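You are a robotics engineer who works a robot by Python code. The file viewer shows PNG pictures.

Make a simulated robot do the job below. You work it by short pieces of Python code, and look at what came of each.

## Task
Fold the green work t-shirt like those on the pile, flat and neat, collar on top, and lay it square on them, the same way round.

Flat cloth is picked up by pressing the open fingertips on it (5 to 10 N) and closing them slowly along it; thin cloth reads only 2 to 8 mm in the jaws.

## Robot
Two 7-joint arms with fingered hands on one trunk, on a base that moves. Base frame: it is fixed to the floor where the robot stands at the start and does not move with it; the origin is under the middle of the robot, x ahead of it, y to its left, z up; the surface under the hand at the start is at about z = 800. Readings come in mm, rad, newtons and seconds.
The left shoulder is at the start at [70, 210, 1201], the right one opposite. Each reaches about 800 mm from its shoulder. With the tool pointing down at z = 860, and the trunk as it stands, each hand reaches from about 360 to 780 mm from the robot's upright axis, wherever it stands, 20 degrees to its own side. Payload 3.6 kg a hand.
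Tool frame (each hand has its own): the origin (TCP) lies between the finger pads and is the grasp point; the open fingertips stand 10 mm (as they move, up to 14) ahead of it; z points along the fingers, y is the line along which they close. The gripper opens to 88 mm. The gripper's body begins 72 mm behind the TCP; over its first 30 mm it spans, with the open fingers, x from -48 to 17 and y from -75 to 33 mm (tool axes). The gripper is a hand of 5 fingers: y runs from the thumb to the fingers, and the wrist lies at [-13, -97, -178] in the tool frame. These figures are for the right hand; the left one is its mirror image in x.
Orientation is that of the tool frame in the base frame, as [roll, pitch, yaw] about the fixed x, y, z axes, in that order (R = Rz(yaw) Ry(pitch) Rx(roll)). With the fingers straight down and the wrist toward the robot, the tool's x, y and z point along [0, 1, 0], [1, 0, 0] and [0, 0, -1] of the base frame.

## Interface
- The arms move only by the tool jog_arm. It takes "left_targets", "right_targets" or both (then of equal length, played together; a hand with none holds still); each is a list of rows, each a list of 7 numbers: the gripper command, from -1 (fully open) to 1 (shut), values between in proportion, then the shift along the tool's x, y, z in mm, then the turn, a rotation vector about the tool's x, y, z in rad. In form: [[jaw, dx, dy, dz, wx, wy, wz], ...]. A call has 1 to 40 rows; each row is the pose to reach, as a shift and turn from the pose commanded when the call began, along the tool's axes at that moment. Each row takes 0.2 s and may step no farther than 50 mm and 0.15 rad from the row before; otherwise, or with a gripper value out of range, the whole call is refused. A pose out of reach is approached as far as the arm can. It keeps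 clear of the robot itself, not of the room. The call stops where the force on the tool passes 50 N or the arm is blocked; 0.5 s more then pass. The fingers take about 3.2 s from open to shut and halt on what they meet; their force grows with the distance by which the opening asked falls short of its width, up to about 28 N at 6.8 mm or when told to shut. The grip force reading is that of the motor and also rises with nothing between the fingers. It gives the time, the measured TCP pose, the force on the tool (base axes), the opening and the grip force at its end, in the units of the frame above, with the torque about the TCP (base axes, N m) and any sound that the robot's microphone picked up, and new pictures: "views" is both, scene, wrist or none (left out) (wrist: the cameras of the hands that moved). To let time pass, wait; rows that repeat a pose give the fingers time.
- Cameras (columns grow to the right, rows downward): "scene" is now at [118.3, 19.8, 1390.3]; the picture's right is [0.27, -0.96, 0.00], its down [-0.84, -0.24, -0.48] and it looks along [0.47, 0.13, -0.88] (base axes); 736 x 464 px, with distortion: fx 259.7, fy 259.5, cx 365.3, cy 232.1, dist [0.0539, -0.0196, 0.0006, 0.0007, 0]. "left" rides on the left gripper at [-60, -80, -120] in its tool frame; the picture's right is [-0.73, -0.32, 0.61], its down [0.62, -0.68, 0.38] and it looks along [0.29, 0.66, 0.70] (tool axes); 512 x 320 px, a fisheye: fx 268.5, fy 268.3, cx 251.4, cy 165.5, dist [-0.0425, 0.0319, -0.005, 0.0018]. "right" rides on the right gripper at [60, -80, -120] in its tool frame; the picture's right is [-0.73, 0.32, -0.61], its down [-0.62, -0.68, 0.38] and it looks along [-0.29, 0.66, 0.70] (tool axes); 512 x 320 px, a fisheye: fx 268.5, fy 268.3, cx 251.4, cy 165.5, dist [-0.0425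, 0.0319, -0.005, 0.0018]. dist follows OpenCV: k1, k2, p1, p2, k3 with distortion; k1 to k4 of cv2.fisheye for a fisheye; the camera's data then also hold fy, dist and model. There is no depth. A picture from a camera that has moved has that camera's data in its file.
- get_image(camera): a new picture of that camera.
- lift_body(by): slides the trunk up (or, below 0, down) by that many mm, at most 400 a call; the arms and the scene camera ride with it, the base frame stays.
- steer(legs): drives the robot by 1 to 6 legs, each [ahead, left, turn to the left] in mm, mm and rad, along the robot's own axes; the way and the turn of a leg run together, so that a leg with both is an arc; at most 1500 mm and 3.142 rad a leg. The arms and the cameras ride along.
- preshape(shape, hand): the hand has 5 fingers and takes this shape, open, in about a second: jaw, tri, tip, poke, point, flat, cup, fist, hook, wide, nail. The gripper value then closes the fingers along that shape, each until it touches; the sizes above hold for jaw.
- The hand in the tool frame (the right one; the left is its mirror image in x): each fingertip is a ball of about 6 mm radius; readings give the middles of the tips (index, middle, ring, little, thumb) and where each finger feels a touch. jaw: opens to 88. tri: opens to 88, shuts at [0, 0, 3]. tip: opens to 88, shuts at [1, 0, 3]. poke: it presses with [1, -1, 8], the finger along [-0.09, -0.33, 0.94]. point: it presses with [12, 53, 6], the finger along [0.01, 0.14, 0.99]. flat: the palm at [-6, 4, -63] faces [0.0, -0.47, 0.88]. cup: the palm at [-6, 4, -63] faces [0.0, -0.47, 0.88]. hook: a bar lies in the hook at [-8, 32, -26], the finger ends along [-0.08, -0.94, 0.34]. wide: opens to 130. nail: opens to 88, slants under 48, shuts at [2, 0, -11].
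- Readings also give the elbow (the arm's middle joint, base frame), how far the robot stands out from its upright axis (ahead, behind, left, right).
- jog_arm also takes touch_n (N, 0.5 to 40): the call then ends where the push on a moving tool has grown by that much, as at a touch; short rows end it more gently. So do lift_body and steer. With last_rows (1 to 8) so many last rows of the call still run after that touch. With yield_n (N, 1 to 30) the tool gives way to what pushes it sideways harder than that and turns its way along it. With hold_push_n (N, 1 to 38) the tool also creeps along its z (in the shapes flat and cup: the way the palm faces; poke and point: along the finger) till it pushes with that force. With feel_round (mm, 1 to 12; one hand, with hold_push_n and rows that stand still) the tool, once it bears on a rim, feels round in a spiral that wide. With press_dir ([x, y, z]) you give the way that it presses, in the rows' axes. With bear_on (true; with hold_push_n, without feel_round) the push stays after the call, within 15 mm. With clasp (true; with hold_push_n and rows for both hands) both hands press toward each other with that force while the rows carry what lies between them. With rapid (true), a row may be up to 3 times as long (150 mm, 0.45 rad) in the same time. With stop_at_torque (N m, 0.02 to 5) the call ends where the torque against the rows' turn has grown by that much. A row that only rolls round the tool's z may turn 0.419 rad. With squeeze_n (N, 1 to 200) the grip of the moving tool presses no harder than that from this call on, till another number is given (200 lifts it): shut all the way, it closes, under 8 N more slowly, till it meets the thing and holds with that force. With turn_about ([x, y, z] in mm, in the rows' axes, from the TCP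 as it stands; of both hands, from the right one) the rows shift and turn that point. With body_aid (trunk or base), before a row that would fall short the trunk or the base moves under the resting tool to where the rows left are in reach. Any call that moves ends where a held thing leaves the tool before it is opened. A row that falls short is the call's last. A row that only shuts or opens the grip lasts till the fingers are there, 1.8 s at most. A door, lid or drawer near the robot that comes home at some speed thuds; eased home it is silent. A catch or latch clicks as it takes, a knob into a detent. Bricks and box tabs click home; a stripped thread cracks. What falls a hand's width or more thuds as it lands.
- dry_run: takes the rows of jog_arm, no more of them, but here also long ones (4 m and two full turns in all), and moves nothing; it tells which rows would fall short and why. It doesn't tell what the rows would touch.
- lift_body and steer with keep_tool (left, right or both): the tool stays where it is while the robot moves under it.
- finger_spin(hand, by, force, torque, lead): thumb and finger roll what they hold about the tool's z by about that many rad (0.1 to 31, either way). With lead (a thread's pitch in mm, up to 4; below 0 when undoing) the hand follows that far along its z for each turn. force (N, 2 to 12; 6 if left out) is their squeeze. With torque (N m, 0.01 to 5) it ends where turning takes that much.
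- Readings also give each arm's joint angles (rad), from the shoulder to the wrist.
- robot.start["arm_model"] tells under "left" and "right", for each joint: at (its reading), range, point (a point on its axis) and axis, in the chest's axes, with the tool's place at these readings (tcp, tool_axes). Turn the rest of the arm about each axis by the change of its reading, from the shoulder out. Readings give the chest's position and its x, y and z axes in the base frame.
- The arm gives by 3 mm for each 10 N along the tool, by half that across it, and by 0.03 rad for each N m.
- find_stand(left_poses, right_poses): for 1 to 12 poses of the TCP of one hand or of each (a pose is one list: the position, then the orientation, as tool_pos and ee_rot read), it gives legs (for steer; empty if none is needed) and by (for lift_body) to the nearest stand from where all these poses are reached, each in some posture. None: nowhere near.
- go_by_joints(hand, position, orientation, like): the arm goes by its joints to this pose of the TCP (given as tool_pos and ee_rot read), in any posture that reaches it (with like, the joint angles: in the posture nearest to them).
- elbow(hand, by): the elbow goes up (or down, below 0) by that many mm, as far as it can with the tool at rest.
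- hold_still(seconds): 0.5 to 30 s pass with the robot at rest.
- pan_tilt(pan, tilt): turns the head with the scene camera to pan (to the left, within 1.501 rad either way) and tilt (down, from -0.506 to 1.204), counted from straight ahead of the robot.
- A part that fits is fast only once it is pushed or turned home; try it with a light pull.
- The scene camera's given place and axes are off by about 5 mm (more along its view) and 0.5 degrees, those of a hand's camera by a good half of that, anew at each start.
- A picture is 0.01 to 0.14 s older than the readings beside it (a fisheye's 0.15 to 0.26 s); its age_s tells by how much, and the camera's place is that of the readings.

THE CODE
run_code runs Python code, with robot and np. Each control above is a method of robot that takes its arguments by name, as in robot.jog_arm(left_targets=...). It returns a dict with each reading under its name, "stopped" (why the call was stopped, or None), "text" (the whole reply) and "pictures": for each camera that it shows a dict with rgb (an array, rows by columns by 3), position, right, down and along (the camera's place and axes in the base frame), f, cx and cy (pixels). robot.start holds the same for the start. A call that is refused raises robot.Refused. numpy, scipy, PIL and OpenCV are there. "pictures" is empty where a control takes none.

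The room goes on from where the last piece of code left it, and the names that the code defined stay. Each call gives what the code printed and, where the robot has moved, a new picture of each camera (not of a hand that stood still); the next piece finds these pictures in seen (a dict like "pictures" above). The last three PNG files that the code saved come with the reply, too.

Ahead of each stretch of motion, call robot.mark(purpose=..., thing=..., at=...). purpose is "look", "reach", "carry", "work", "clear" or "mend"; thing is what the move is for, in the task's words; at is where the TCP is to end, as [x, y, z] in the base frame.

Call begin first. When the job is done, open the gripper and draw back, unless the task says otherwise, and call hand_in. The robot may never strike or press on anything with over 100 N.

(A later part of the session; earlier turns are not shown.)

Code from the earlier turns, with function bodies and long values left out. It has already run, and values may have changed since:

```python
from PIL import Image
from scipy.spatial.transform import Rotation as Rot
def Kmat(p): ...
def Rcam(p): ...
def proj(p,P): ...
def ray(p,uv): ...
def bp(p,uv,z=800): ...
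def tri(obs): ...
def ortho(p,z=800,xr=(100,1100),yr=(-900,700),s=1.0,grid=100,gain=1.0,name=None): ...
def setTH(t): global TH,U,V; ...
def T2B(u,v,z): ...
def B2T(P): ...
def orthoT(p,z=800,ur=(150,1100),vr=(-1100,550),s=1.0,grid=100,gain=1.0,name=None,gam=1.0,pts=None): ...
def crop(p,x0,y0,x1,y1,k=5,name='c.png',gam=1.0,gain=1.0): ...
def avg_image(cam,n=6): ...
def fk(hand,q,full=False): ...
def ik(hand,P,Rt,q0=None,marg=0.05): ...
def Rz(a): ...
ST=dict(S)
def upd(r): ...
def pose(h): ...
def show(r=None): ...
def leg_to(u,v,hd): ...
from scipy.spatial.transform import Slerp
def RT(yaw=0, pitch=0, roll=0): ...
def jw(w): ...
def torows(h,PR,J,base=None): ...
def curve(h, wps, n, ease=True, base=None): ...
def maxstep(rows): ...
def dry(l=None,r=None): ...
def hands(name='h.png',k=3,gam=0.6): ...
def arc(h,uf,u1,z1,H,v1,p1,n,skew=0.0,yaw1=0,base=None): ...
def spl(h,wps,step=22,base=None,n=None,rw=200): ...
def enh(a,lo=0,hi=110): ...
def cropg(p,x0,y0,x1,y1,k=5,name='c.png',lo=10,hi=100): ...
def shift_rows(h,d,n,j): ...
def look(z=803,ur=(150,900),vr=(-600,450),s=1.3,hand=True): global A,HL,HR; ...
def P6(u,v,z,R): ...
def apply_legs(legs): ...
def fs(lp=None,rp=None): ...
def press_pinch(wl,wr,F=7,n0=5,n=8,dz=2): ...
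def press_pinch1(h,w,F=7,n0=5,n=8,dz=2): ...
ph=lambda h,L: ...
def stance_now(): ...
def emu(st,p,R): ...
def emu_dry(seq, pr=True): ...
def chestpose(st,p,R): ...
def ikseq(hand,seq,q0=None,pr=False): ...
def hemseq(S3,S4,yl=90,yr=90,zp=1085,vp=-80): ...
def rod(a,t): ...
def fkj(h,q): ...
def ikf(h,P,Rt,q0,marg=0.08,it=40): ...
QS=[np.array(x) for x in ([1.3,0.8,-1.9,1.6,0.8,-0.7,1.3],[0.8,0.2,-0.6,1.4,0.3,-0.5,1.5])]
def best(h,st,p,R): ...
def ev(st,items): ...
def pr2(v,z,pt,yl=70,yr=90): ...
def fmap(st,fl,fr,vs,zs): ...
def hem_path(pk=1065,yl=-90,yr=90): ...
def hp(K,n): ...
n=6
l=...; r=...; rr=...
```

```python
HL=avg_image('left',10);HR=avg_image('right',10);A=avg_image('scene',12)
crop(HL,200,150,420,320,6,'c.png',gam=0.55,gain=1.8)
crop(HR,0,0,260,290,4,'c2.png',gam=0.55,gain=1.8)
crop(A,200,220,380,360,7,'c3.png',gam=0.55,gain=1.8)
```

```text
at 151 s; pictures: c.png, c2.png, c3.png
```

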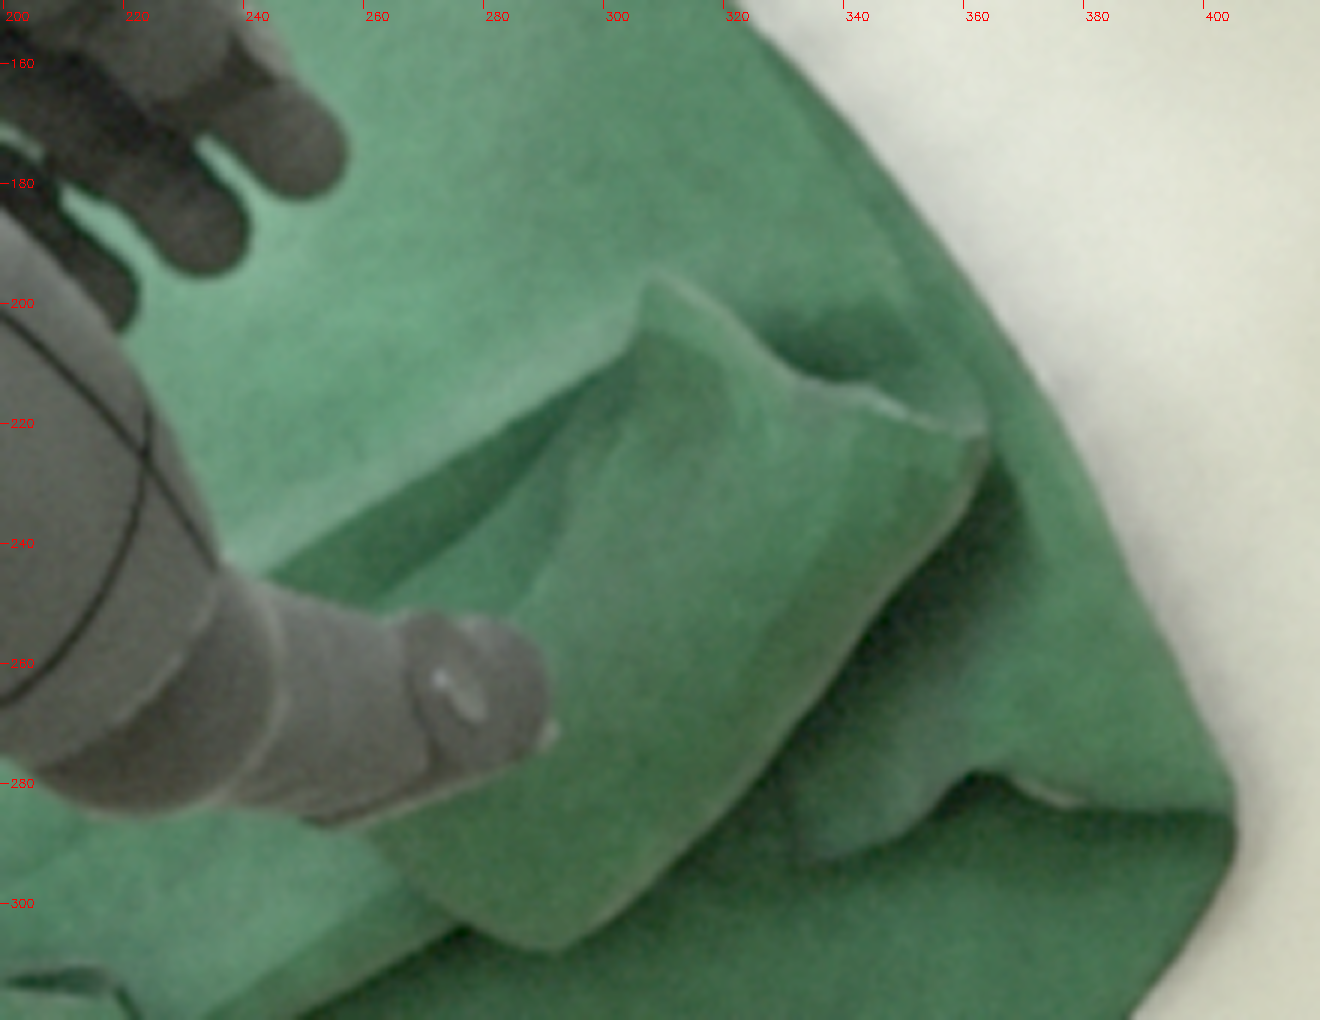

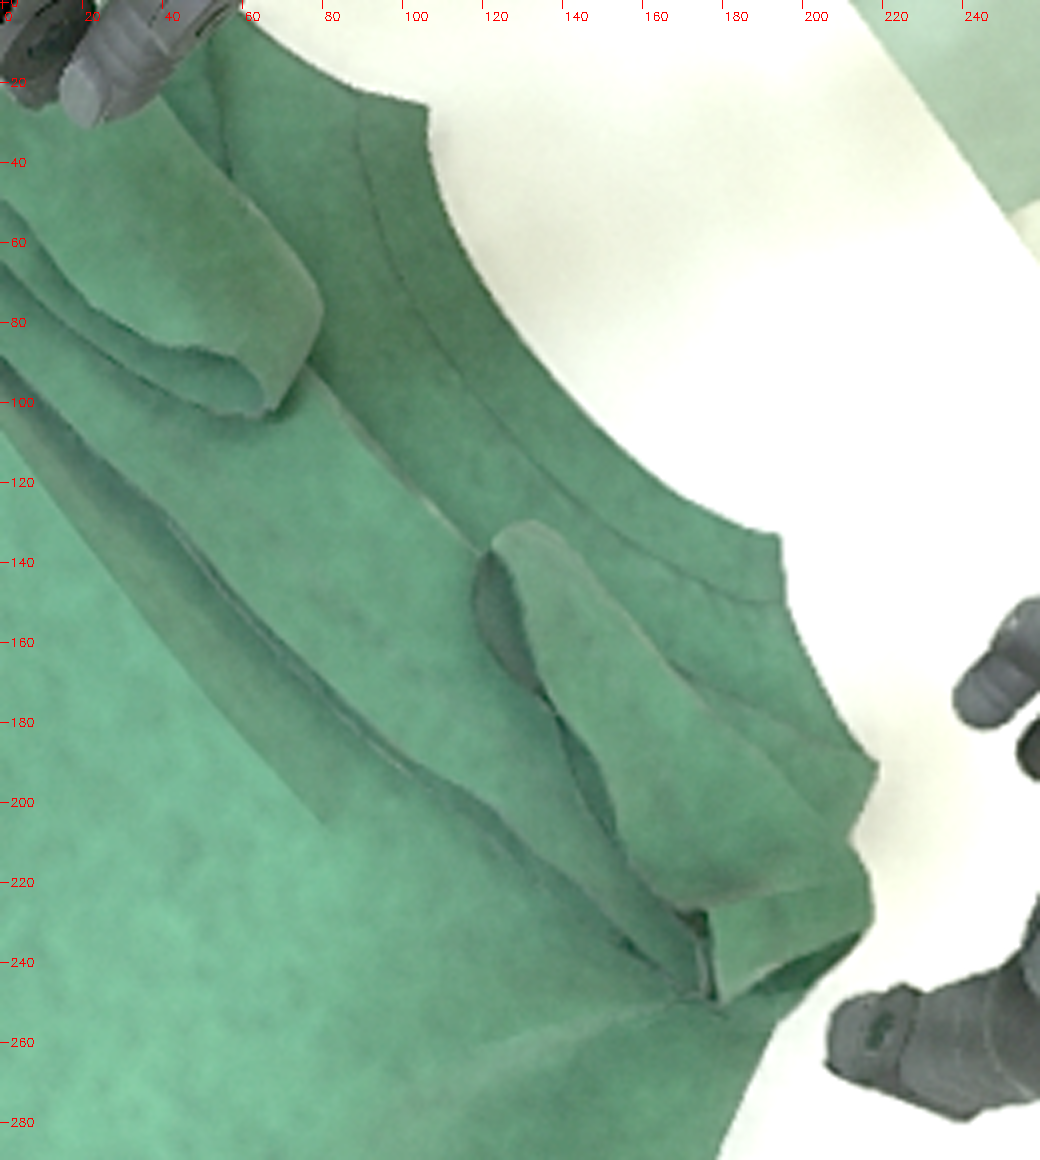

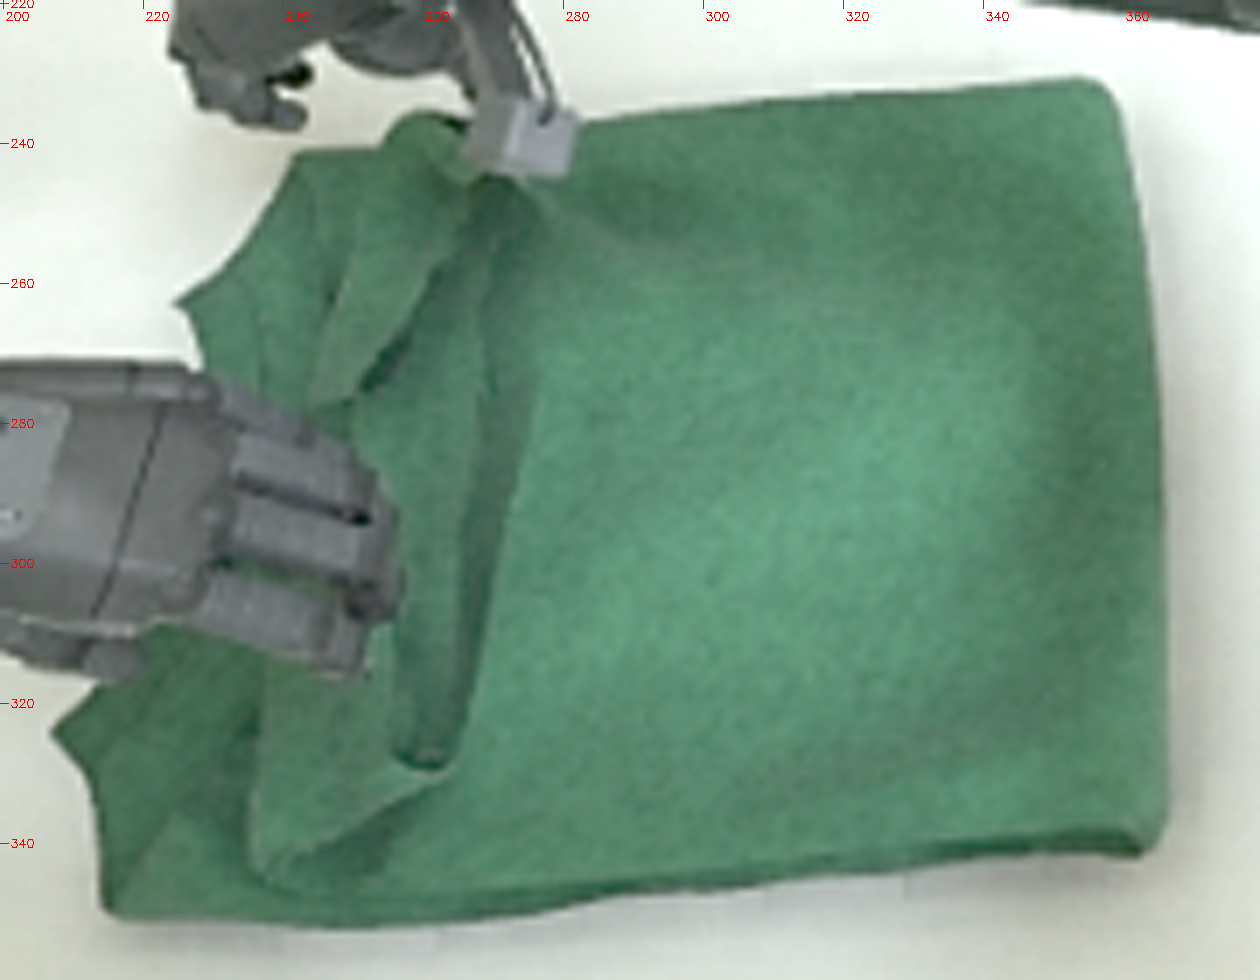

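```python
for nm,obs in (('near lip corner',[(HL,[308,194]),(A,[264,328])]),('near crease corner',[(HL,[364,222]),(A,[236,343])]),('near flap inner crease',[(HL,[291,308]),(HR,[80,76])]),
   ('far flap inner',[(HR,[123,137]),(A,[250.5,276])]),('far crease corner',[(HR,[217,222]),(A,[258,236])]),('far shoulder',[(HR,[219,191]),(A,[241.5,241.5])]),('far collar',[(HR,[194,133]),(A,[224,262.5])]),('near collar',[(HR,[106,26]),(A,[207,324])]),('near shoulder',[(HL,[405,286]),(A,[214.5,350])]),
   ('fold near top corner',[(HL,[260,82.5]),(A,[365,338])]),('fold near bottom',[(HL,[273,88]),(A,[362,341.5])])):
    X,e=tri(obs);print(nm,B2T(X).round(1),e)
crop(HL,200,50,340,150,8,'c.png',gam=0.55,gain=1.8)
```

```text
near lip corner [326.9 132.8 841.6] [array([-1.7,  0.8]), array([-0.1,  0.8])]
near crease corner [301.4 183.  840.7] [array([-2.4,  1.1]), array([-0.3,  1. ])]
near flap inner crease [390.4 201.2 814.5] [array([ 1. , -1.7]), array([1.9, 0.2])]
far flap inner [450.4 185.4 834.7] [array([ 2.7, -1.6]), array([1. , 0.4])]
far crease corner [557.5 188.9 840.2] [array([3.6, 2.1]), array([-0. ,  1.4])]
far shoulder [576.  251.6 791.4] [array([3. , 1.1]), array([0.3, 1.3])]
far collar [508.3 275.7 798. ] [array([ 4.1, -0. ]), array([1. , 1.5])]
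near collar [356.  271.  799.4] [array([ 2.7, -1. ]), array([1.3, 0.6])]
near shoulder [300.2 235.4 812.6] [array([ 0.8, -0.4]), array([ 0.2, -0.4])]
fold near top corner [302.1 -73.3 832.8] [array([ 1.6, -0.8]), array([ 0. , -1.3])]
fold near bottom [296.7 -66.7 816.3] [array([-0.1,  0.1]), array([-0. ,  0.1])]
at 151 s; pictures: c.png
```

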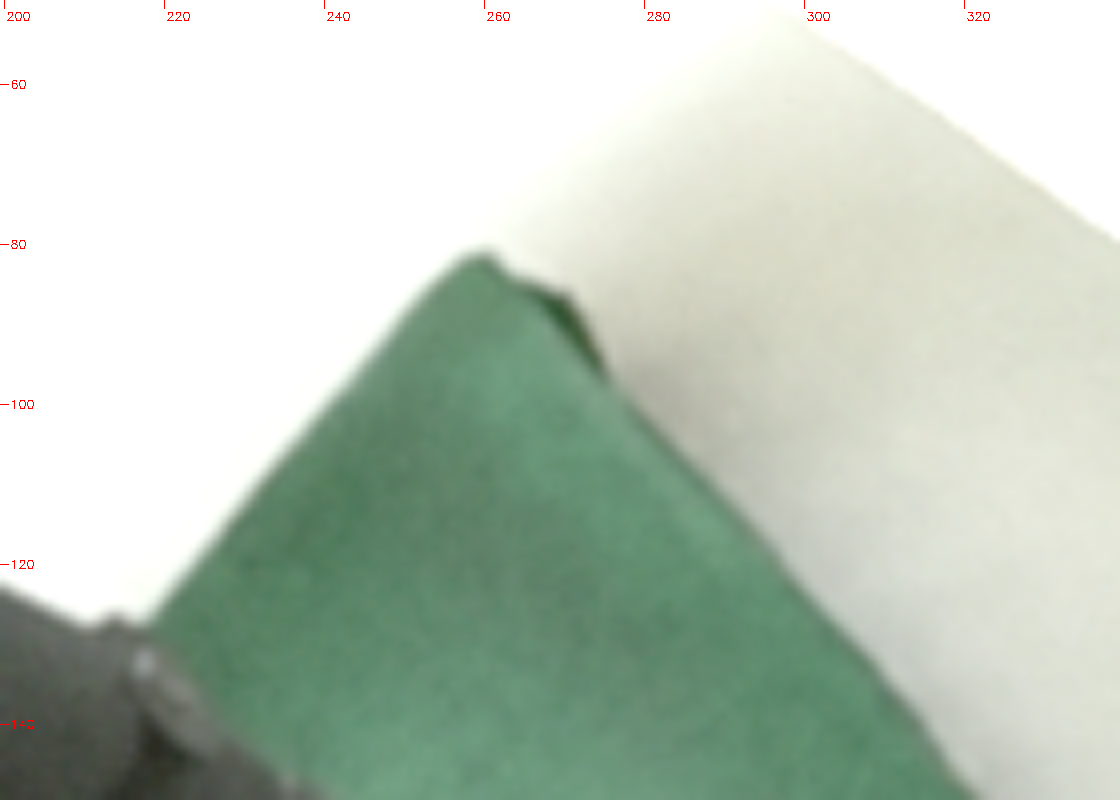

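```python
crop(HL,380,0,512,230,5,'c.png',gam=0.5,gain=1.5)
x,y,a=ST['robot x, y, heading']
def toR(P): return (np.asarray(P)-np.array([x,y,0]))@Rz(a)
c=toR(HL['position']);print(c)
for nm,px in (('far edge',[[441,128],[430,80],[404,3]]),('mid edge',[[484,168],[478,100],[465,30]]),('near edge',[[503,150],[507,90],[504,30]])):
    d=ray(HL,px)@Rz(a)
    print(nm,[np.round(np.degrees(np.arctan2(e[1],e[0])),1) for e in d],[ (c+e*(280-c[2])/e[2]).round() for e in d[:1]])
```

```text
[ 243.7068225   327.22253081 1017.2       ]
far edge [np.float64(-127.2), np.float64(-126.9), np.float64(-126.8)] [array([-62., -76., 280.])]
mid edge [np.float64(-145.6), np.float64(-141.4), np.float64(-139.7)] [array([-63., 117., 280.])]
near edge [np.float64(-152.4), np.float64(-150.7), np.float64(-149.6)] [array([-148.,  122.,  280.])]
at 151 s; pictures: c.png
```

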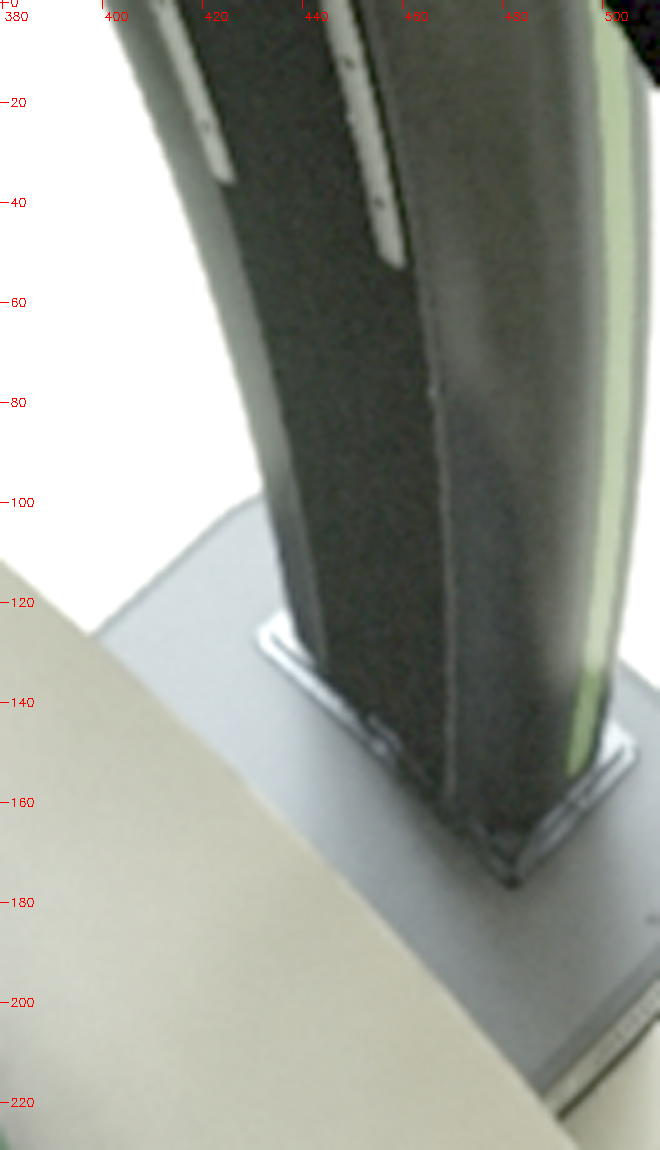

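```python
def fin(v,z,pt=0,yaw=-90,uc=None):
    if uc is None: uc=704+(v+870)*0.05
    return (((uc+96,v+9,z),RT(yaw,pt)),((uc-96,v-9,z),RT(yaw,pt)))
vs=list(range(-480,-901,-60));zs=(1220,1150,1080,1010,940,880)
for st in [(190,-680,-30,100),(170,-620,-40,100),(190,-680,-30,30)]:
  for pt in (20,-15):
    print('pitch',pt,end=' ')
    fmap(st,lambda v,z:fin(v,z,pt)[0],lambda v,z:fin(v,z,pt)[1],vs,zs)
```

```text
pitch 20 (190, -680, -30, 100) v: -480 .. -900 step -60
 1220  . l l l l l l l
 1150  . l l l l l l l
 1080  l l l l l l l l
 1010  l l l l l l l l
  940  l l l l l l l l
  880  l l l l l l l l
pitch -15 (190, -680, -30, 100) v: -480 .. -900 step -60
 1220  . . l l l l # #
 1150  . l l l l # # #
 1080  l l l l l # # #
 1010  l l l l l # # #
  940  l l l l l # # #
  880  l l l l l # # #
pitch 20 (170, -620, -40, 100) v: -480 .. -900 step -60
 1220  l l l l l l l l
 1150  l l l l l l l l
 1080  l l l l l l l l
 1010  l l l l l l l l
  940  l l l l l l l l
  880  l l l l l l l l
pitch -15 (170, -620, -40, 100) v: -480 .. -900 step -60
 1220  l . l l l l # #
 1150  l l l l l l # #
 1080  l l l l l l # #
 1010  l l l l l l # #
  940  l l l l l l # #
  880  l l l l l l # r
pitch 20 (190, -680, -30, 30) v: -480 .. -900 step -60
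 1220  . . l l l l l l
 1150  . l l l l l l l
 1080  . l l l l l l l
 1010  l l l l l l l l
  940  l l l l l l l l
  880  l l l l l l l l
pitch -15 (190, -680, -30, 30) v: -480 .. -900 step -60
 1220  . . . l l l # #
 1150  . . l l l l # #
 1080  . l l l l # # #
 1010  l l l l l # # #
  940  l l l l l # # #
  880  l l l l l # # #
at 151 s; pictures: none, as the robot has not moved
```

```python
def rmap(st,hand,vs,zs,opts):
    print(hand,st,'v:',vs[0],'..',vs[-1])
    for z in zs:
        s=''
        for v in vs:
            c='   .'
            for yw,pt in opts:
                p=fin(v,z,pt,yw)[0 if hand=='left' else 1]
                if best(hand,st,*p)[1]<1.5:c='%4d'%yw;break
            s+=c
        print('%5d'%z,s)
vs=list(range(-540,-901,-60));zs=(1200,1120,1040,960,880)
for st in [(190,-680,-30,100),(190,-640,-30,60),(150,-640,-25,40)]:
    rmap(st,'right',vs,zs,[(y_,-15) for y_ in(-90,-75,-60,-45,-30,-15)])
    rmap(st,'left',vs,zs,[(-90,-15),(-89,0),(-75,0)])
```

```text
right (190, -680, -30, 100) v: -540 .. -900
 1200    .   . -15 -60 -90 -90 -90
 1120    .   . -15 -60 -90 -90 -90
 1040    .   . -15 -45 -90 -90 -90
  960    .   . -15 -45 -90 -90 -90
  880    .   . -15 -45 -90 -90 -90
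left (190, -680, -30, 100) v: -540 .. -900
 1200  -89 -90 -90 -90 -90 -90 -90
 1120  -90 -90 -90 -90 -90 -90 -90
 1040  -90 -90 -90 -90 -90 -90 -90
  960  -90 -90 -90 -90 -90 -90 -90
  880  -90 -90 -90 -90 -90 -90 -90
right (190, -640, -30, 60) v: -540 .. -900
 1200    .   . -45 -75 -90 -90 -90
 1120    .   . -45 -75 -90 -90 -90
 1040    .   . -45 -75 -90 -90 -90
  960    .   . -30 -75 -90 -90 -90
  880    .   . -30 -75 -90 -90 -90
left (190, -640, -30, 60) v: -540 .. -900
 1200  -89 -90 -90 -90 -90 -90 -90
 1120  -90 -90 -90 -90 -90 -90 -90
 1040  -90 -90 -90 -90 -90 -90 -90
  960  -90 -90 -90 -90 -90 -90 -90
  880  -90 -90 -90 -90 -90 -90 -89
right (150, -640, -25, 40) v: -540 .. -900
 1200    .   . -45 -60 -75 -90 -90
 1120    .   . -45 -75 -90 -90 -90
 1040    .   . -45 -90 -90 -90 -90
  960    .   . -45 -90 -90 -90 -90
  880    .   . -45 -90 -90 -90 -90
left (150, -640, -25, 40) v: -540 .. -900
 1200  -89 -90 -90 -90 -89 -89 -75
 1120  -90 -90 -90 -90 -90 -90 -89
 1040  -90 -90 -90 -90 -90 -90 -89
  960  -90 -90 -90 -90 -90 -89 -75
  880  -90 -90 -90 -90 -90 -89   .
at 151 s; pictures: none, as the robot has not moved
```

```python
def pair(uc,vc,z,ang,half=96,yl=None,yr=None,pl=0,pr_=0):
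    # ang: yaw of the packet's normal (tool y); left hand lies to the left of it
    d=np.array([-np.sin(np.radians(ang)),np.cos(np.radians(ang))])*half
    return (((uc+d[0],vc+d[1],z),RT(ang if yl is None else yl,pl)),((uc-d[0],vc-d[1],z),RT(ang if yr is None else yr,pr_)))
def rel(st,x,y):
    h=np.radians(st[2]);return st[0]+x*np.cos(h)-y*np.sin(h),st[1]+x*np.sin(h)+y*np.cos(h)
def plan(SP,dz2=110,S1=(185,-440,-30),S2=(190,-650,-30)):
    SPu=SP[:3]+(dz2,);S1=S1+(dz2,);S2=S2+(dz2,)
    seq=[(SP,)+pair(441,-125,880,90,pl=25,pr_=25),(SP,)+pair(441,-95,825,90,pl=35,pr_=35),(SP,)+pair(441,-51,824,90,pl=35,pr_=35),
         (SP,)+pair(441,-45,950,90,pl=25,pr_=25),(SP,)+pair(441,-55,1085,90,pl=20,pr_=20)]
    seq+=[(SPu,)+pair(*rel(SPu,530,20),1195,SP[2]+20,pl=15,pr_=15),(SPu,)+pair(*rel(SPu,520,20),1195,SP[2]-20,pl=10,pr_=0,yr=SP[2]-10)]
    seq+=[(S1,)+pair(720,-465,1195,-95,yl=-90,yr=-45,pl=5,pr_=-15),(S1,)+pair(718,-540,1150,-95,yl=-90,yr=-65,pl=0,pr_=-15),(S1,)+pair(714,-665,1040,-95,yl=-90,yr=-80,pl=-5,pr_=-15)]
    seq+=[(S2,)+pair(714,-665,1040,-95,yl=-90,yr=-45,pl=-5,pr_=-15),(S2,)+pair(708,-780,935,-95,yl=-90,yr=-85,pl=-10,pr_=-20),(S2,)+pair(704,-860,882,-95,yl=-92,yr=-92,pl=-15,pr_=-25)]
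    return seq
for SP in [(140,-480,45,0),(140,-440,45,0),(110,-470,40,0)]:
    seq=plan(SP);print(SP)
    print([int(best('left',s,*a)[1]) for s,a,b in seq],[int(best('right',s,*b)[1]) for s,a,b in seq])
    try:emu_dry(seq)
    except Exception as e:print(e)
```

```text
(140, -480, 45, 0)
[4, 0, 0, 14, 0, 0, 0, 0, 0, 0, 0, 0, 4] [0, 0, 0, 0, 0, 0, 0, 5, 0, 0, 13, 0, 0]
left hand would fall short: row 1, 2, 4, 5, 6, 7, 8, 9, 10, 11, 12, 13 (row 1: joint 4 at its end (1 is at the shoulder); short by 110.0 mm and 1.641 rad; the last pose is in reach with the trunk moved by -50.0 mm | right hand would fall short: row 8, 9, 11, 12 (row 8: the arm would meet the other arm; short by 122.0 mm and 0.122 rad; another posture of the arm reaches the last pose
(140, -440, 45, 0)
[10, 0, 0, 19, 0, 0, 0, 0, 0, 0, 0, 0, 4] [0, 0, 0, 0, 0, 0, 0, 5, 0, 0, 13, 0, 0]
left hand would fall short: row 1, 2, 3, 4, 5, 6, 7, 13 (row 1: joint 4 at its end (1 is at the shoulder); short by 125.0 mm and 1.728 rad; the last pose is in reach with the trunk moved by -50.0 mm
(110, -470, 40, 0)
[14, 0, 0, 20, 2, 0, 0, 0, 0, 0, 0, 0, 4] [0, 0, 0, 0, 0, 0, 0, 5, 0, 0, 13, 0, 0]
left hand would fall short: row 1, 2, 4, 5, 6, 7, 8, 9, 10, 11, 12, 13 (row 1: joint 4 at its end (1 is at the shoulder); short by 111.0 mm and 1.71 rad; the last pose is in reach with the trunk moved by -50.0 mm | right hand would fall short: row 8, 9, 11, 12 (row 8: the arm would meet the other arm; short by 130.0 mm and 0.14 rad; another posture of the arm reaches the last pose
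at 151 s; pictures: scene
```

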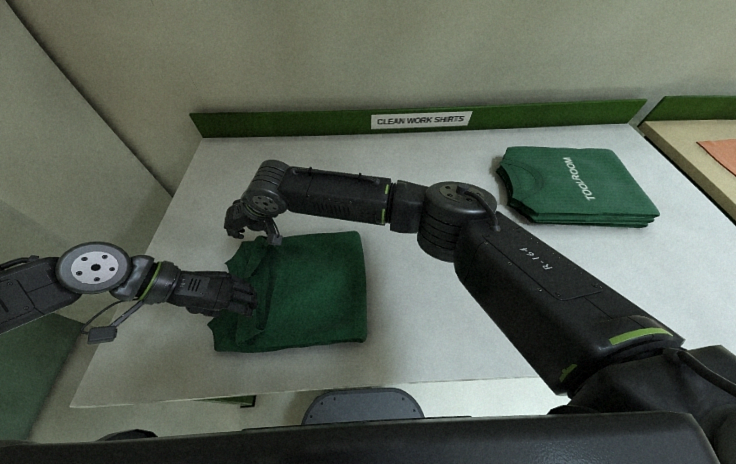

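```python
def margin(h,st,p,R):
    P,Rt=chestpose(st,p,R);m=-1
    for mg in (0.03,0.1,0.17,0.25,0.33):
        ok=False
        for q0 in QS:
            q,e,ps=ikf(h,P,Rt,q0,marg=mg)
            if e<1.5:ok=True;break
        if not ok:break
        m=mg
    return m
res=[]
for h in (35,45,55):
  for ur in (90,150):
    for vr in (-480,-530,-580,-630):
      st=(ur,vr,h,0)
      it=[pair(441,-110,850,90,pl=35,pr_=35,yl=80),pair(441,-51,824,90,pl=35,pr_=35,yl=80),pair(441,-60,950,90,pl=35,pr_=30,yl=75)]
      print(st,[margin('left',st,*a) for a,b in it],[margin('right',st,*b) for a,b in it])
```

```text
(90, -480, 35, 0) [0.17, 0.25, 0.17] [0.33, 0.33, 0.33]
(90, -530, 35, 0) [0.25, 0.33, 0.17] [0.33, 0.33, 0.33]
(90, -580, 35, 0) [0.25, 0.33, 0.25] [0.33, -1, 0.33]
(90, -630, 35, 0) [0.33, 0.33, 0.33] [-1, -1, -1]
(150, -480, 35, 0) [0.25, 0.33, 0.03] [0.33, 0.33, 0.33]
(150, -530, 35, 0) [0.25, 0.33, 0.1] [0.33, 0.33, 0.33]
(150, -580, 35, 0) [0.33, 0.33, 0.17] [0.33, 0.1, 0.33]
(150, -630, 35, 0) [0.33, 0.33, 0.25] [0.25, -1, 0.1]
(90, -480, 45, 0) [0.17, 0.25, 0.17] [0.33, 0.33, 0.33]
(90, -530, 45, 0) [0.17, 0.25, 0.17] [0.33, 0.33, 0.33]
(90, -580, 45, 0) [0.25, 0.33, 0.25] [0.33, 0.33, 0.33]
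(90, -630, 45, 0) [0.33, 0.33, 0.25] [0.33, -1, 0.33]
(150, -480, 45, 0) [0.25, 0.33, 0.17] [0.33, 0.33, 0.33]
(150, -530, 45, 0) [0.25, 0.33, 0.17] [0.33, 0.33, 0.33]
(150, -580, 45, 0) [0.33, 0.33, 0.25] [0.33, 0.33, 0.33]
(150, -630, 45, 0) [0.33, 0.33, 0.33] [0.33, -1, 0.33]
(90, -480, 55, 0) [0.17, 0.25, 0.17] [0.33, 0.33, 0.33]
(90, -530, 55, 0) [0.17, 0.25, 0.17] [0.33, 0.33, 0.33]
(90, -580, 55, 0) [0.25, 0.33, 0.25] [0.33, 0.33, 0.33]
(90, -630, 55, 0) [0.25, 0.33, 0.25] [0.33, 0.33, 0.33]
(150, -480, 55, 0) [0.25, 0.33, 0.17] [0.33, 0.33, 0.33]
(150, -530, 55, 0) [0.25, 0.33, 0.25] [0.33, 0.33, 0.33]
(150, -580, 55, 0) [0.33, 0.33, 0.25] [0.33, 0.33, 0.33]
(150, -630, 55, 0) [0.33, 0.33, 0.33] [0.33, 0.33, 0.33]
at 151 s; pictures: none, as the robot has not moved
```

```python
def plan(SP,dz2=110,S1=(185,-430,-30),S2=(190,-630,-30)):
    SPu=SP[:3]+(dz2,);S1=S1+(dz2,);S2=S2+(dz2,);h=SP[2]
    seq=[(SP,((*rel(SP,370,260),925),RT(h-55,10)),((*rel(SP,560,110),915),RT(h+70,10))),
         (SP,((*rel(SP,450,220),915),RT(h-5,22)),((*rel(SP,595,50),900),RT(h+55,22)))]
    seq+=[(SP,)+pair(441,-125,870,90,pl=35,pr_=35,yl=80),(SP,)+pair(441,-95,825,90,pl=35,pr_=35,yl=80),(SP,)+pair(441,-51,824,90,pl=35,pr_=35,yl=80),
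         (SP,)+pair(441,-55,950,90,pl=33,pr_=30,yl=77),(SP,)+pair(441,-80,1085,85,pl=30,pr_=25,yl=70)]
    seq+=[(SPu,)+pair(*rel(SPu,540,60),1195,h+15,pl=20,pr_=15,yl=h+5),(SPu,)+pair(*rel(SPu,530,20),1195,h-25,pl=12,pr_=0,yl=h-30,yr=h-10)]
    seq+=[(S1,)+pair(720,-465,1195,-95,yl=-92,yr=-48,pl=5,pr_=-15),(S1,)+pair(718,-540,1150,-95,yl=-92,yr=-65,pl=0,pr_=-15),(S1,)+pair(714,-665,1040,-95,yl=-92,yr=-70,pl=-5,pr_=-15)]
    seq+=[(S2,)+pair(714,-665,1040,-95,yl=-92,yr=-55,pl=-5,pr_=-15),(S2,)+pair(708,-780,935,-95,yl=-92,yr=-85,pl=-8,pr_=-20),(S2,)+pair(704,-860,882,-95,yl=-92,yr=-92,pl=-10,pr_=-25)]
    return seq
for SP in [(140,-560,45,0),(140,-580,50,0)]:
    seq=plan(SP);print(SP)
    print([int(best('left',s,*a)[1]) for s,a,b in seq],[int(best('right',s,*b)[1]) for s,a,b in seq])
    try:emu_dry(seq)
    except Exception as e:print(e)
```

```text
(140, -560, 45, 0)
[0, 0, 0, 0, 0, 0, 27, 0, 0, 0, 0, 0, 0, 0, 7] [0, 0, 0, 0, 0, 0, 0, 0, 0, 3, 0, 0, 10, 0, 0]
left hand would fall short: row 7, 8, 9, 10, 11, 12, 13, 14, 15 (row 7: the arm would meet the robot's body; short by 62.0 mm and 0.07 rad; the last pose is in reach with the trunk moved by -50.0 mm | right hand would fall short: row 10, 11, 13, 14 (row 10: the arm would meet the other arm; short by 61.0 mm and 0.07 rad; another posture of the arm reaches the last pose
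(140, -580, 50, 0)
[0, 0, 0, 0, 0, 0, 8, 0, 0, 0, 0, 0, 0, 0, 7] [0, 0, 0, 0, 0, 0, 0, 0, 0, 3, 0, 0, 10, 0, 0]
left hand would fall short: row 7, 8, 9, 10, 11, 12, 13, 14, 15 (row 7: the arm would meet the robot's body; short by 57.0 mm and 0.07 rad; the last pose is in reach with the trunk moved by -50.0 mm | right hand would fall short: row 10, 11, 12, 13, 14, 15 (row 10: the arm would meet the other arm; short by 127.0 mm and 0.14 rad; another posture of the arm reaches the last pose
at 151 s; pictures: scene
```

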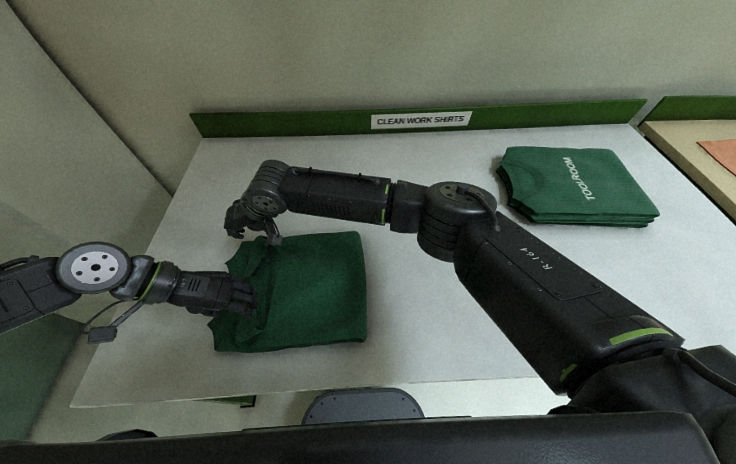

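```python
SP=(140,-560,45,0)
seq=plan(SP)
def track(hand,seq,sub=4):
    q=np.array(ST[hand+'_joint angles']);prev=None
    p0,R0=pose(hand);prev=chestpose(stance_now(),B2T(p0),R0)
    for i,(s,a,b) in enumerate(seq):
        P,R=chestpose(s,*(a if hand=='left' else b));sl=Slerp([0,1],Rot.from_matrix([prev[1],R]))
        for k in range(1,sub+1):
            q,e,ps=ikf(hand,prev[0]+(P-prev[0])*k/sub,sl(k/sub).as_matrix(),q,marg=0.05)
        prev=(P,R);print(i+1,P.round(),q.round(2),round(e),'elbow',ps[3].round())
track('left',seq);track('right',seq)
for pl in (30,15,0,-15):
    print(pl,[[margin('left',SP,*pair(441,v,z,90,pl=pl,yl=yl)[0]) for yl in (80,65,50)] for v,z in ((-55,950),(-60,1020),(-60,1085))])
```

```text
1 [ 367.  256. -275.] [ 0.52  1.63 -1.    2.26  1.78 -0.41 -0.63] 0 elbow [ 84. 517.   3.]
2 [ 447.  216. -285.] [ 0.43  1.2  -0.99  2.38 -0.03 -1.04  1.34] 0 elbow [ 137.  487. -113.]
3 [ 450.  159. -330.] [-0.1   0.11 -0.59  2.05 -1.11 -1.36  1.14] 0 elbow [  60.  228. -307.]
4 [ 471.  180. -375.] [-0.08  0.16 -0.54  1.89 -1.08 -1.26  1.27] 0 elbow [  68.  242. -306.]
5 [ 502.  211. -376.] [-0.01  0.2  -0.48  1.83 -0.99 -1.21  1.27] 0 elbow [  89.  256. -303.]
6 [ 499.  208. -250.] [ 0.06  0.1  -0.36  2.19 -0.8  -1.36  0.76] 0 elbow [ 112.  228. -304.]
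7 [ 488.  196. -115.] [ 0.21 -0.35 -0.17  2.42 -0.75 -1.36  0.07] 19 elbow [ 156.   99. -273.]
8 [ 512.  149. -115.] [ 0.25 -0.35 -0.11  2.34 -0.41 -1.36 -0.11] 50 elbow [ 167.  101. -270.]
9 [ 568.  103. -115.] [ 1.05  0.64 -0.76  1.9   0.92 -1.35  0.41] 0 elbow [ 301.  377. -109.]
10 [ 565.  274. -115.] [ 1.25  0.97 -0.9   1.43  1.79 -1.36 -0.69] 0 elbow [256. 448. -43.]
11 [ 601.  208. -160.] [ 1.28  0.75 -1.01  1.32  1.64 -1.32 -0.61] 0 elbow [302. 401. -54.]
12 [ 660.   98. -270.] [ 1.26  0.3  -1.15  0.81  1.49 -1.16 -0.71] 0 elbow [357. 275. -79.]
13 [ 555.  268. -270.] [ 1.05  0.93 -1.05  1.44  1.62 -1.18 -0.72] 0 elbow [251. 440. -88.]
14 [ 608.  166. -375.] [ 1.04  0.51 -1.17  1.01  1.46 -1.04 -0.75] 0 elbow [ 315.  334. -132.]
15 [ 644.   94. -428.] [ 1.1   0.07 -1.17  0.35  1.48 -0.93 -1.01] 7 elbow [ 346.  204. -129.]
1 [ 557.  106. -285.] [ 1.14  0.22 -1.32  1.28  1.35 -0.79 -0.3 ] 0 elbow [ 348. -250. -120.]
2 [ 592.   46. -300.] [ 1.    0.41 -1.26  1.41  1.1  -0.52 -0.06] 0 elbow [ 318. -307. -150.]
3 [ 585.   23. -330.] [ 0.66  0.43 -1.02  1.51  0.6  -0.31  0.18] 0 elbow [ 257. -318. -218.]
4 [ 607.   44. -375.] [ 0.73  0.32 -1.14  1.24  0.66 -0.14  0.14] 0 elbow [ 276. -283. -215.]
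5 [ 638.   75. -376.] [ 0.87  0.19 -1.3   0.98  0.76 -0.04  0.17] 0 elbow [ 308. -241. -190.]
6 [ 635.   72. -250.] [ 0.97  0.29 -1.11  1.37  0.73 -0.52  0.24] 0 elbow [ 323. -274. -159.]
7 [ 611.   49. -115.] [ 1.16  0.35 -1.    1.64  0.76 -0.98  0.44] 0 elbow [ 346. -293. -103.]
8 [ 562.  -37. -115.] [ 1.39  0.57 -1.26  1.94  0.72 -1.36  1.06] 0 elbow [ 337. -354.  -40.]
9 [ 486.  -71. -115.] [ 2.09  0.52 -1.93  2.06  1.28 -1.36  1.74] 0 elbow [ 314. -341.  130.]
10 [ 391.  193. -115.] [ 2.19 -0.33 -1.87  1.39  1.9  -1.36  1.92] 0 elbow [301. -85. 156.]
11 [ 427.  127. -160.] [ 2.14 -0.22 -2.02  1.51  1.88 -1.32  2.17] 0 elbow [ 321. -120.  148.]
12 [ 486.   16. -270.] [ 1.97 -0.03 -2.3   1.62  1.67 -1.08  2.23] 0 elbow [ 356. -181.  102.]
13 [ 381.  187. -270.] [ 1.75 -0.35 -1.96  1.44  1.49 -1.36  2.25] 4 elbow [343. -81.  38.]
14 [ 434.   85. -375.] [ 1.55 -0.14 -2.14  1.41  1.46 -1.26  2.57] 0 elbow [ 367. -145.  -22.]
15 [ 470.   13. -428.] [ 1.45  0.05 -2.19  1.35  1.43 -1.1   2.5 ] 0 elbow [ 370. -203.  -53.]
30 [[0.17, 0.25, 0.17], [0.03, 0.1, 0.03], [-1, -1, 0.03]]
15 [[0.03, 0.1, 0.25], [0.03, 0.1, 0.17], [0.03, 0.1, 0.17]]
0 [[0.17, 0.25, 0.33], [0.17, 0.17, 0.33], [0.17, 0.17, 0.25]]
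-15 [[0.25, 0.33, 0.33], [0.17, 0.25, 0.33], [0.17, 0.25, 0.25]]
at 151 s; pictures: none, as the robot has not moved
```

```python
def plan(SP,up=200,dz3=30,S1=(180,-420,-30),S2=(190,-640,-30)):
    SPu=SP[:3]+(up,);S1=S1+(up,);S2u=S2+(up,);S2=S2+(dz3,);h=SP[2]
    seq=[(SP,((*rel(SP,370,260),925),RT(h-55,10)),((*rel(SP,560,110),915),RT(h+70,10))),
         (SP,((*rel(SP,450,220),915),RT(h-5,22)),((*rel(SP,595,50),900),RT(h+55,22)))]
    seq+=[(SP,)+pair(441,-125,870,90,pl=35,pr_=35,yl=80),(SP,)+pair(441,-95,825,90,pl=35,pr_=35,yl=80),(SP,)+pair(441,-51,824,90,pl=35,pr_=35,yl=80),
         (SP,)+pair(441,-30,900,90,pl=32,pr_=30,yl=76),(SP,)+pair(441,-30,990,90,pl=28,pr_=25,yl=68)]
    seq+=[(SPu,)+pair(*rel(SPu,560,100),1192,h+15,pl=20,pr_=15,yl=h-5),(SPu,)+pair(*rel(SPu,550,70),1195,h-25,pl=12,pr_=0,yl=h-35,yr=h-10)]
    seq+=[(S1,)+pair(720,-465,1195,-95,yl=-92,yr=-48,pl=5,pr_=-15),(S1,)+pair(718,-540,1150,-95,yl=-92,yr=-65,pl=0,pr_=-15),(S1,)+pair(714,-665,1040,-95,yl=-92,yr=-62,pl=0,pr_=-15)]
    seq+=[(S2u,)+pair(714,-665,1040,-95,yl=-92,yr=-62,pl=0,pr_=-15),(S2,)+pair(714,-665,1040,-95,yl=-92,yr=-62,pl=0,pr_=-15),(S2,)+pair(708,-780,935,-95,yl=-92,yr=-85,pl=-8,pr_=-20),(S2,)+pair(704,-860,882,-95,yl=-92,yr=-92,pl=-15,pr_=-25)]
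    return seq
for SP in [(140,-560,45,0)]:
  for S2 in [(190,-640,-30),(170,-610,-28),(160,-600,-30)]:
    seq=plan(SP,S2=S2);print(SP,S2)
    print([int(best('left',s,*a)[1]) for s,a,b in seq],[int(best('right',s,*b)[1]) for s,a,b in seq])
    try:emu_dry(seq)
    except Exception as e:print(e)
```

```text
(140, -560, 45, 0) (190, -640, -30)
[0, 0, 0, 0, 0, 0, 0, 0, 0, 0, 0, 0, 0, 0, 0, 0] [0, 0, 0, 0, 0, 0, 0, 0, 0, 1, 0, 0, 22, 17, 0, 0]
left hand would fall short: row 8, 9, 10, 11, 12, 13 (row 8: the arm would meet the robot's body; short by 14.0 mm and 0.175 rad; another posture of the arm reaches the last pose | right hand would fall short: row 10, 11, 12, 13, 14 (row 10: the arm would meet the other arm; short by 115.0 mm and 0.157 rad; another posture of the arm reaches the last pose
(140, -560, 45, 0) (170, -610, -28)
[0, 0, 0, 0, 0, 0, 0, 0, 0, 0, 0, 0, 0, 0, 0, 18] [0, 0, 0, 0, 0, 0, 0, 0, 0, 1, 0, 0, 5, 2, 0, 0]
left hand would fall short: row 8, 9, 10, 11, 12, 13, 16 (row 8: the arm would meet the robot's body; short by 14.0 mm and 0.175 rad; no clear posture reaches the last pose from here; it does with the base 71.0 mm ahead and -71.0 to the left; it does with the tool turned by [0.0, -0.506, -0.087] rad about the base axes | right hand would fall short: row 10, 11, 12, 13 (row 10: the arm would meet the other arm; short by 115.0 mm and 0.157 rad; another posture of the arm reaches the last pose
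(140, -560, 45, 0) (160, -600, -30)
[0, 0, 0, 0, 0, 0, 0, 0, 0, 0, 0, 0, 0, 0, 0, 22] [0, 0, 0, 0, 0, 0, 0, 0, 0, 1, 0, 0, 9, 6, 0, 0]
left hand would fall short: row 8, 9, 10, 11, 12, 13, 16 (row 8: the arm would meet the robot's body; short by 14.0 mm and 0.175 rad; no clear posture reaches the last pose from here; it does with the base 100.0 mm ahead and 0.0 to the left; it does with the tool turned by [0.017, -0.506, -0.087] rad about the base axes | right hand would fall short: row 10, 11, 12, 13 (row 10: the arm would meet the other arm; short by 115.0 mm and 0.157 rad; another posture of the arm reaches the last pose
at 151 s; pictures: scene
```

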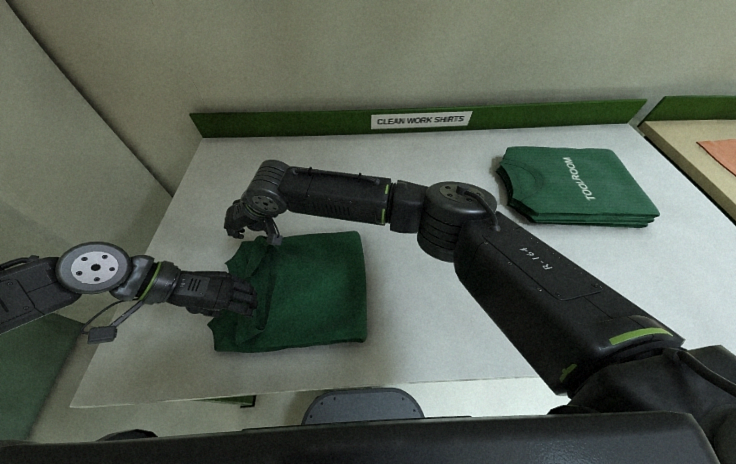

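```python
def plan(SP,up=200,dz3=30,S1=(180,-420,-30),S2=(190,-625,-30),pA=38,pB=35,pC=20,yc=100):
    SPu=SP[:3]+(up,);S1=S1+(up,);S2u=S2+(up,);S2=S2+(dz3,);h=SP[2]
    seq=[(SP,((*rel(SP,370,260),925),RT(h-55,10)),((*rel(SP,560,110),915),RT(h+70,10))),
         (SP,((*rel(SP,450,220),915),RT(h-5,22)),((*rel(SP,595,50),900),RT(h+55,22)))]
    seq+=[(SP,)+pair(441,-125,870,90,pl=35,pr_=35,yl=80),(SP,)+pair(441,-95,825,90,pl=35,pr_=35,yl=80),(SP,)+pair(441,-51,824,90,pl=35,pr_=35,yl=80),
         (SP,)+pair(441,-30,900,90,pl=pA,pr_=30,yl=74),(SP,)+pair(441,-30,990,90,pl=pA,pr_=25,yl=62)]
    seq+=[(SPu,)+pair(*rel(SPu,570,yc+30),1192,h+15,pl=pB,pr_=15,yl=h-12),(SPu,)+pair(*rel(SPu,560,yc),1195,h-25,pl=pC,pr_=0,yl=h-40,yr=h-10)]
    seq+=[(S1,)+pair(720,-465,1195,-95,yl=-92,yr=-48,pl=5,pr_=-15),(S1,)+pair(718,-540,1150,-95,yl=-92,yr=-60,pl=0,pr_=-15),(S1,)+pair(714,-685,1020,-95,yl=-92,yr=-58,pl=0,pr_=-18)]
    seq+=[(S2u,)+pair(714,-685,1020,-95,yl=-92,yr=-58,pl=0,pr_=-18),(S2,)+pair(714,-685,1020,-95,yl=-92,yr=-58,pl=0,pr_=-18),(S2,)+pair(708,-780,935,-95,yl=-92,yr=-85,pl=-8,pr_=-20),(S2,)+pair(704,-860,882,-95,yl=-92,yr=-92,pl=-15,pr_=-25)]
    return seq
for kw in [dict(),dict(pA=48,pB=45,pC=30),dict(yc=40),dict(pA=48,pB=45,pC=30,yc=40)]:
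    seq=plan((140,-560,45,0),**kw);print(kw)
    print([int(best('left',s,*a)[1]) for s,a,b in seq],[int(best('right',s,*b)[1]) for s,a,b in seq])
    try:emu_dry(seq)
    except Exception as e:print(e)
```

```text
{}
[0, 0, 0, 0, 0, 0, 0, 0, 0, 0, 0, 11, 0, 0, 0, 0] [0, 0, 0, 0, 0, 0, 0, 0, 0, 1, 0, 0, 0, 0, 0, 0]
left hand would fall short: row 12 (row 12: the arm is stretched; short by 20.0 mm and 0.0 rad; another posture of the arm reaches the last pose
{'pA': 48, 'pB': 45, 'pC': 30}
[0, 0, 0, 0, 0, 0, 0, 0, 0, 0, 0, 11, 0, 0, 0, 0] [0, 0, 0, 0, 0, 0, 0, 0, 0, 1, 0, 0, 0, 0, 0, 0]
left hand would fall short: row 12 (row 12: the arm is stretched; short by 20.0 mm and 0.0 rad; another posture of the arm reaches the last pose
{'yc': 40}
[0, 0, 0, 0, 0, 0, 0, 0, 0, 0, 0, 11, 0, 0, 0, 0] [0, 0, 0, 0, 0, 0, 0, 0, 0, 1, 0, 0, 0, 0, 0, 0]
left hand would fall short: row 12 (row 12: the arm is stretched; short by 20.0 mm and 0.0 rad; another posture of the arm reaches the last pose
{'pA': 48, 'pB': 45, 'pC': 30, 'yc': 40}
[0, 0, 0, 0, 0, 0, 0, 0, 0, 0, 0, 11, 0, 0, 0, 0] [0, 0, 0, 0, 0, 0, 0, 0, 0, 1, 0, 0, 0, 0, 0, 0]
left hand would fall short: row 12 (row 12: the arm is stretched; short by 20.0 mm and 0.0 rad; another posture of the arm reaches the last pose
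at 151 s; pictures: scene
```

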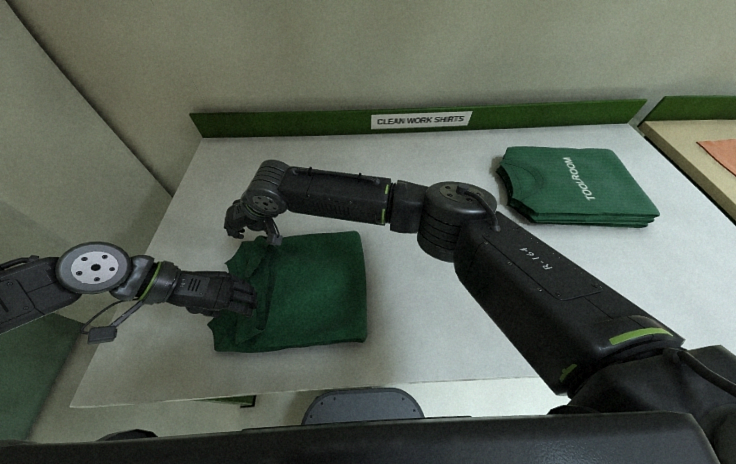

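```python
robot.mark(purpose='reach',thing='fold end of the folded green t-shirt',at=T2B(537,-125,865).tolist())
r=upd(robot.steer(legs=[leg_to(138,-560,45)]));show(r)
SPn=stance_now();h=SPn[2]
n=20
a,b=pair(441,-128,862,90,pl=35,pr_=35,yl=80)
Lp=spl('left',[((*rel(SPn,372,258),925),RT(h-55,10)),((*rel(SPn,450,215),910),RT(h-5,22)),a],n=n)
Rp=spl('right',[((*rel(SPn,560,105),912),RT(h+70,10)),((*rel(SPn,590,45),895),RT(h+55,22)),b],n=n)
l=torows('left',Lp,np.linspace(jw(50),jw(36),n));rr=torows('right',Rp,np.linspace(jw(50),jw(36),n))
print(maxstep(l),maxstep(rr),min(np.linalg.norm(a[0]-b[0]) for a,b in zip(Lp,Rp)))
ok=dry(l,rr)
```

```text
left T [ 183.9 -176.8  905.5] rot [3.039, 0.002, 1.138] F [-0.7, 0.1, -0.1] w 47.9 g 0.0 q [0.536, 1.546, -1.0, 2.265, 1.983, -0.813, -1.211]
right T [313.8 -50.1 904.9] rot [-3.136, 0.26, -1.997] F [-0.6, 0.6, -0.8] w 49.8 g 0.0 q [1.223, -0.122, -1.504, 1.216, 1.136, -0.867, -0.305]
robot T [ 137.1 -557.8] head 45.5 chest [317.9, -476.2, 1198.1] t 154.5
(np.float64(15.9), np.float64(0.134)) (np.float64(17.6), np.float64(0.079)) 172.91752711195858
every row is in reach
at 155 s; pictures: scene, right, left
```

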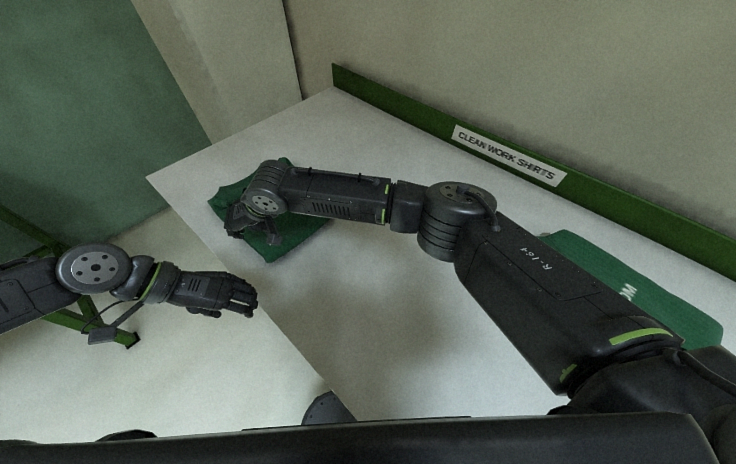

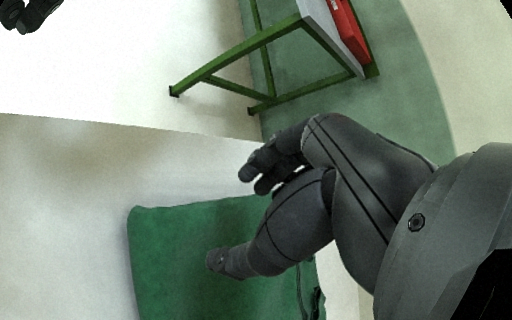

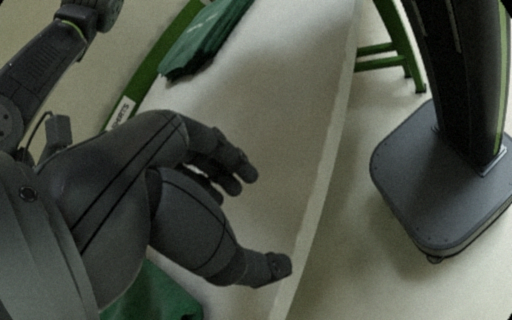

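```python
r=upd(robot.jog_arm(left_targets=l,right_targets=rr));show(r);print(ST['left_elbow'],ST['right_elbow'],ST['left_fingertips'],ST['right_fingertips'])
A=avg_image('scene',8);HL=avg_image('left',6);HR=avg_image('right',6)
orthoT(A,z=818,ur=(220,680),vr=(-250,400),s=2,name='o_s.png',gam=0.65)
a=orthoT(HL,z=818,ur=(250,630),vr=(-170,100),s=2.4,grid=50,gam=0.6,gain=1.3)
b=orthoT(HR,z=818,ur=(250,630),vr=(-170,100),s=2.4,grid=50,gam=0.7,gain=1.2)
Image.fromarray(np.hstack([a,b])).save('o_h.png')
```

```text
left T [ 344.8 -127.7  861.5] rot [2.525, -0.001, -2.975] F [0.5, 0.1, 1.5] w 36.3 g 0.0 q [-0.075, 0.164, -0.654, 2.035, -1.101, -1.408, 1.192]
right T [ 536.3 -128.9  861.4] rot [2.529, 0.001, -2.799] F [-1.4, 1.2, -1.0] w 36.3 g 0.1 q [0.628, 0.454, -1.004, 1.536, 0.553, -0.309, 0.211]
robot T [ 137.1 -557.9] head 45.5 chest [319.7, -477.5, 1198.0] t 159.9
[127.0, -314.0, 892.0] [717.0, -386.0, 976.0] [[-5.0, 23.9, 4.3], [9.3, 23.5, 3.8], [23.1, 24.3, 1.2], [36.5, 26.9, -9.9], [-0.6, -25.6, 3.7]] [[5.2, 24.1, 3.7], [-9.7, 24.6, 4.3], [-22.7, 24.9, 0.4], [-36.3, 25.8, -10.1], [-0.5, -25.1, 3.7]]
at 160 s; pictures: scene, right, left, o_s.png, o_h.png
```

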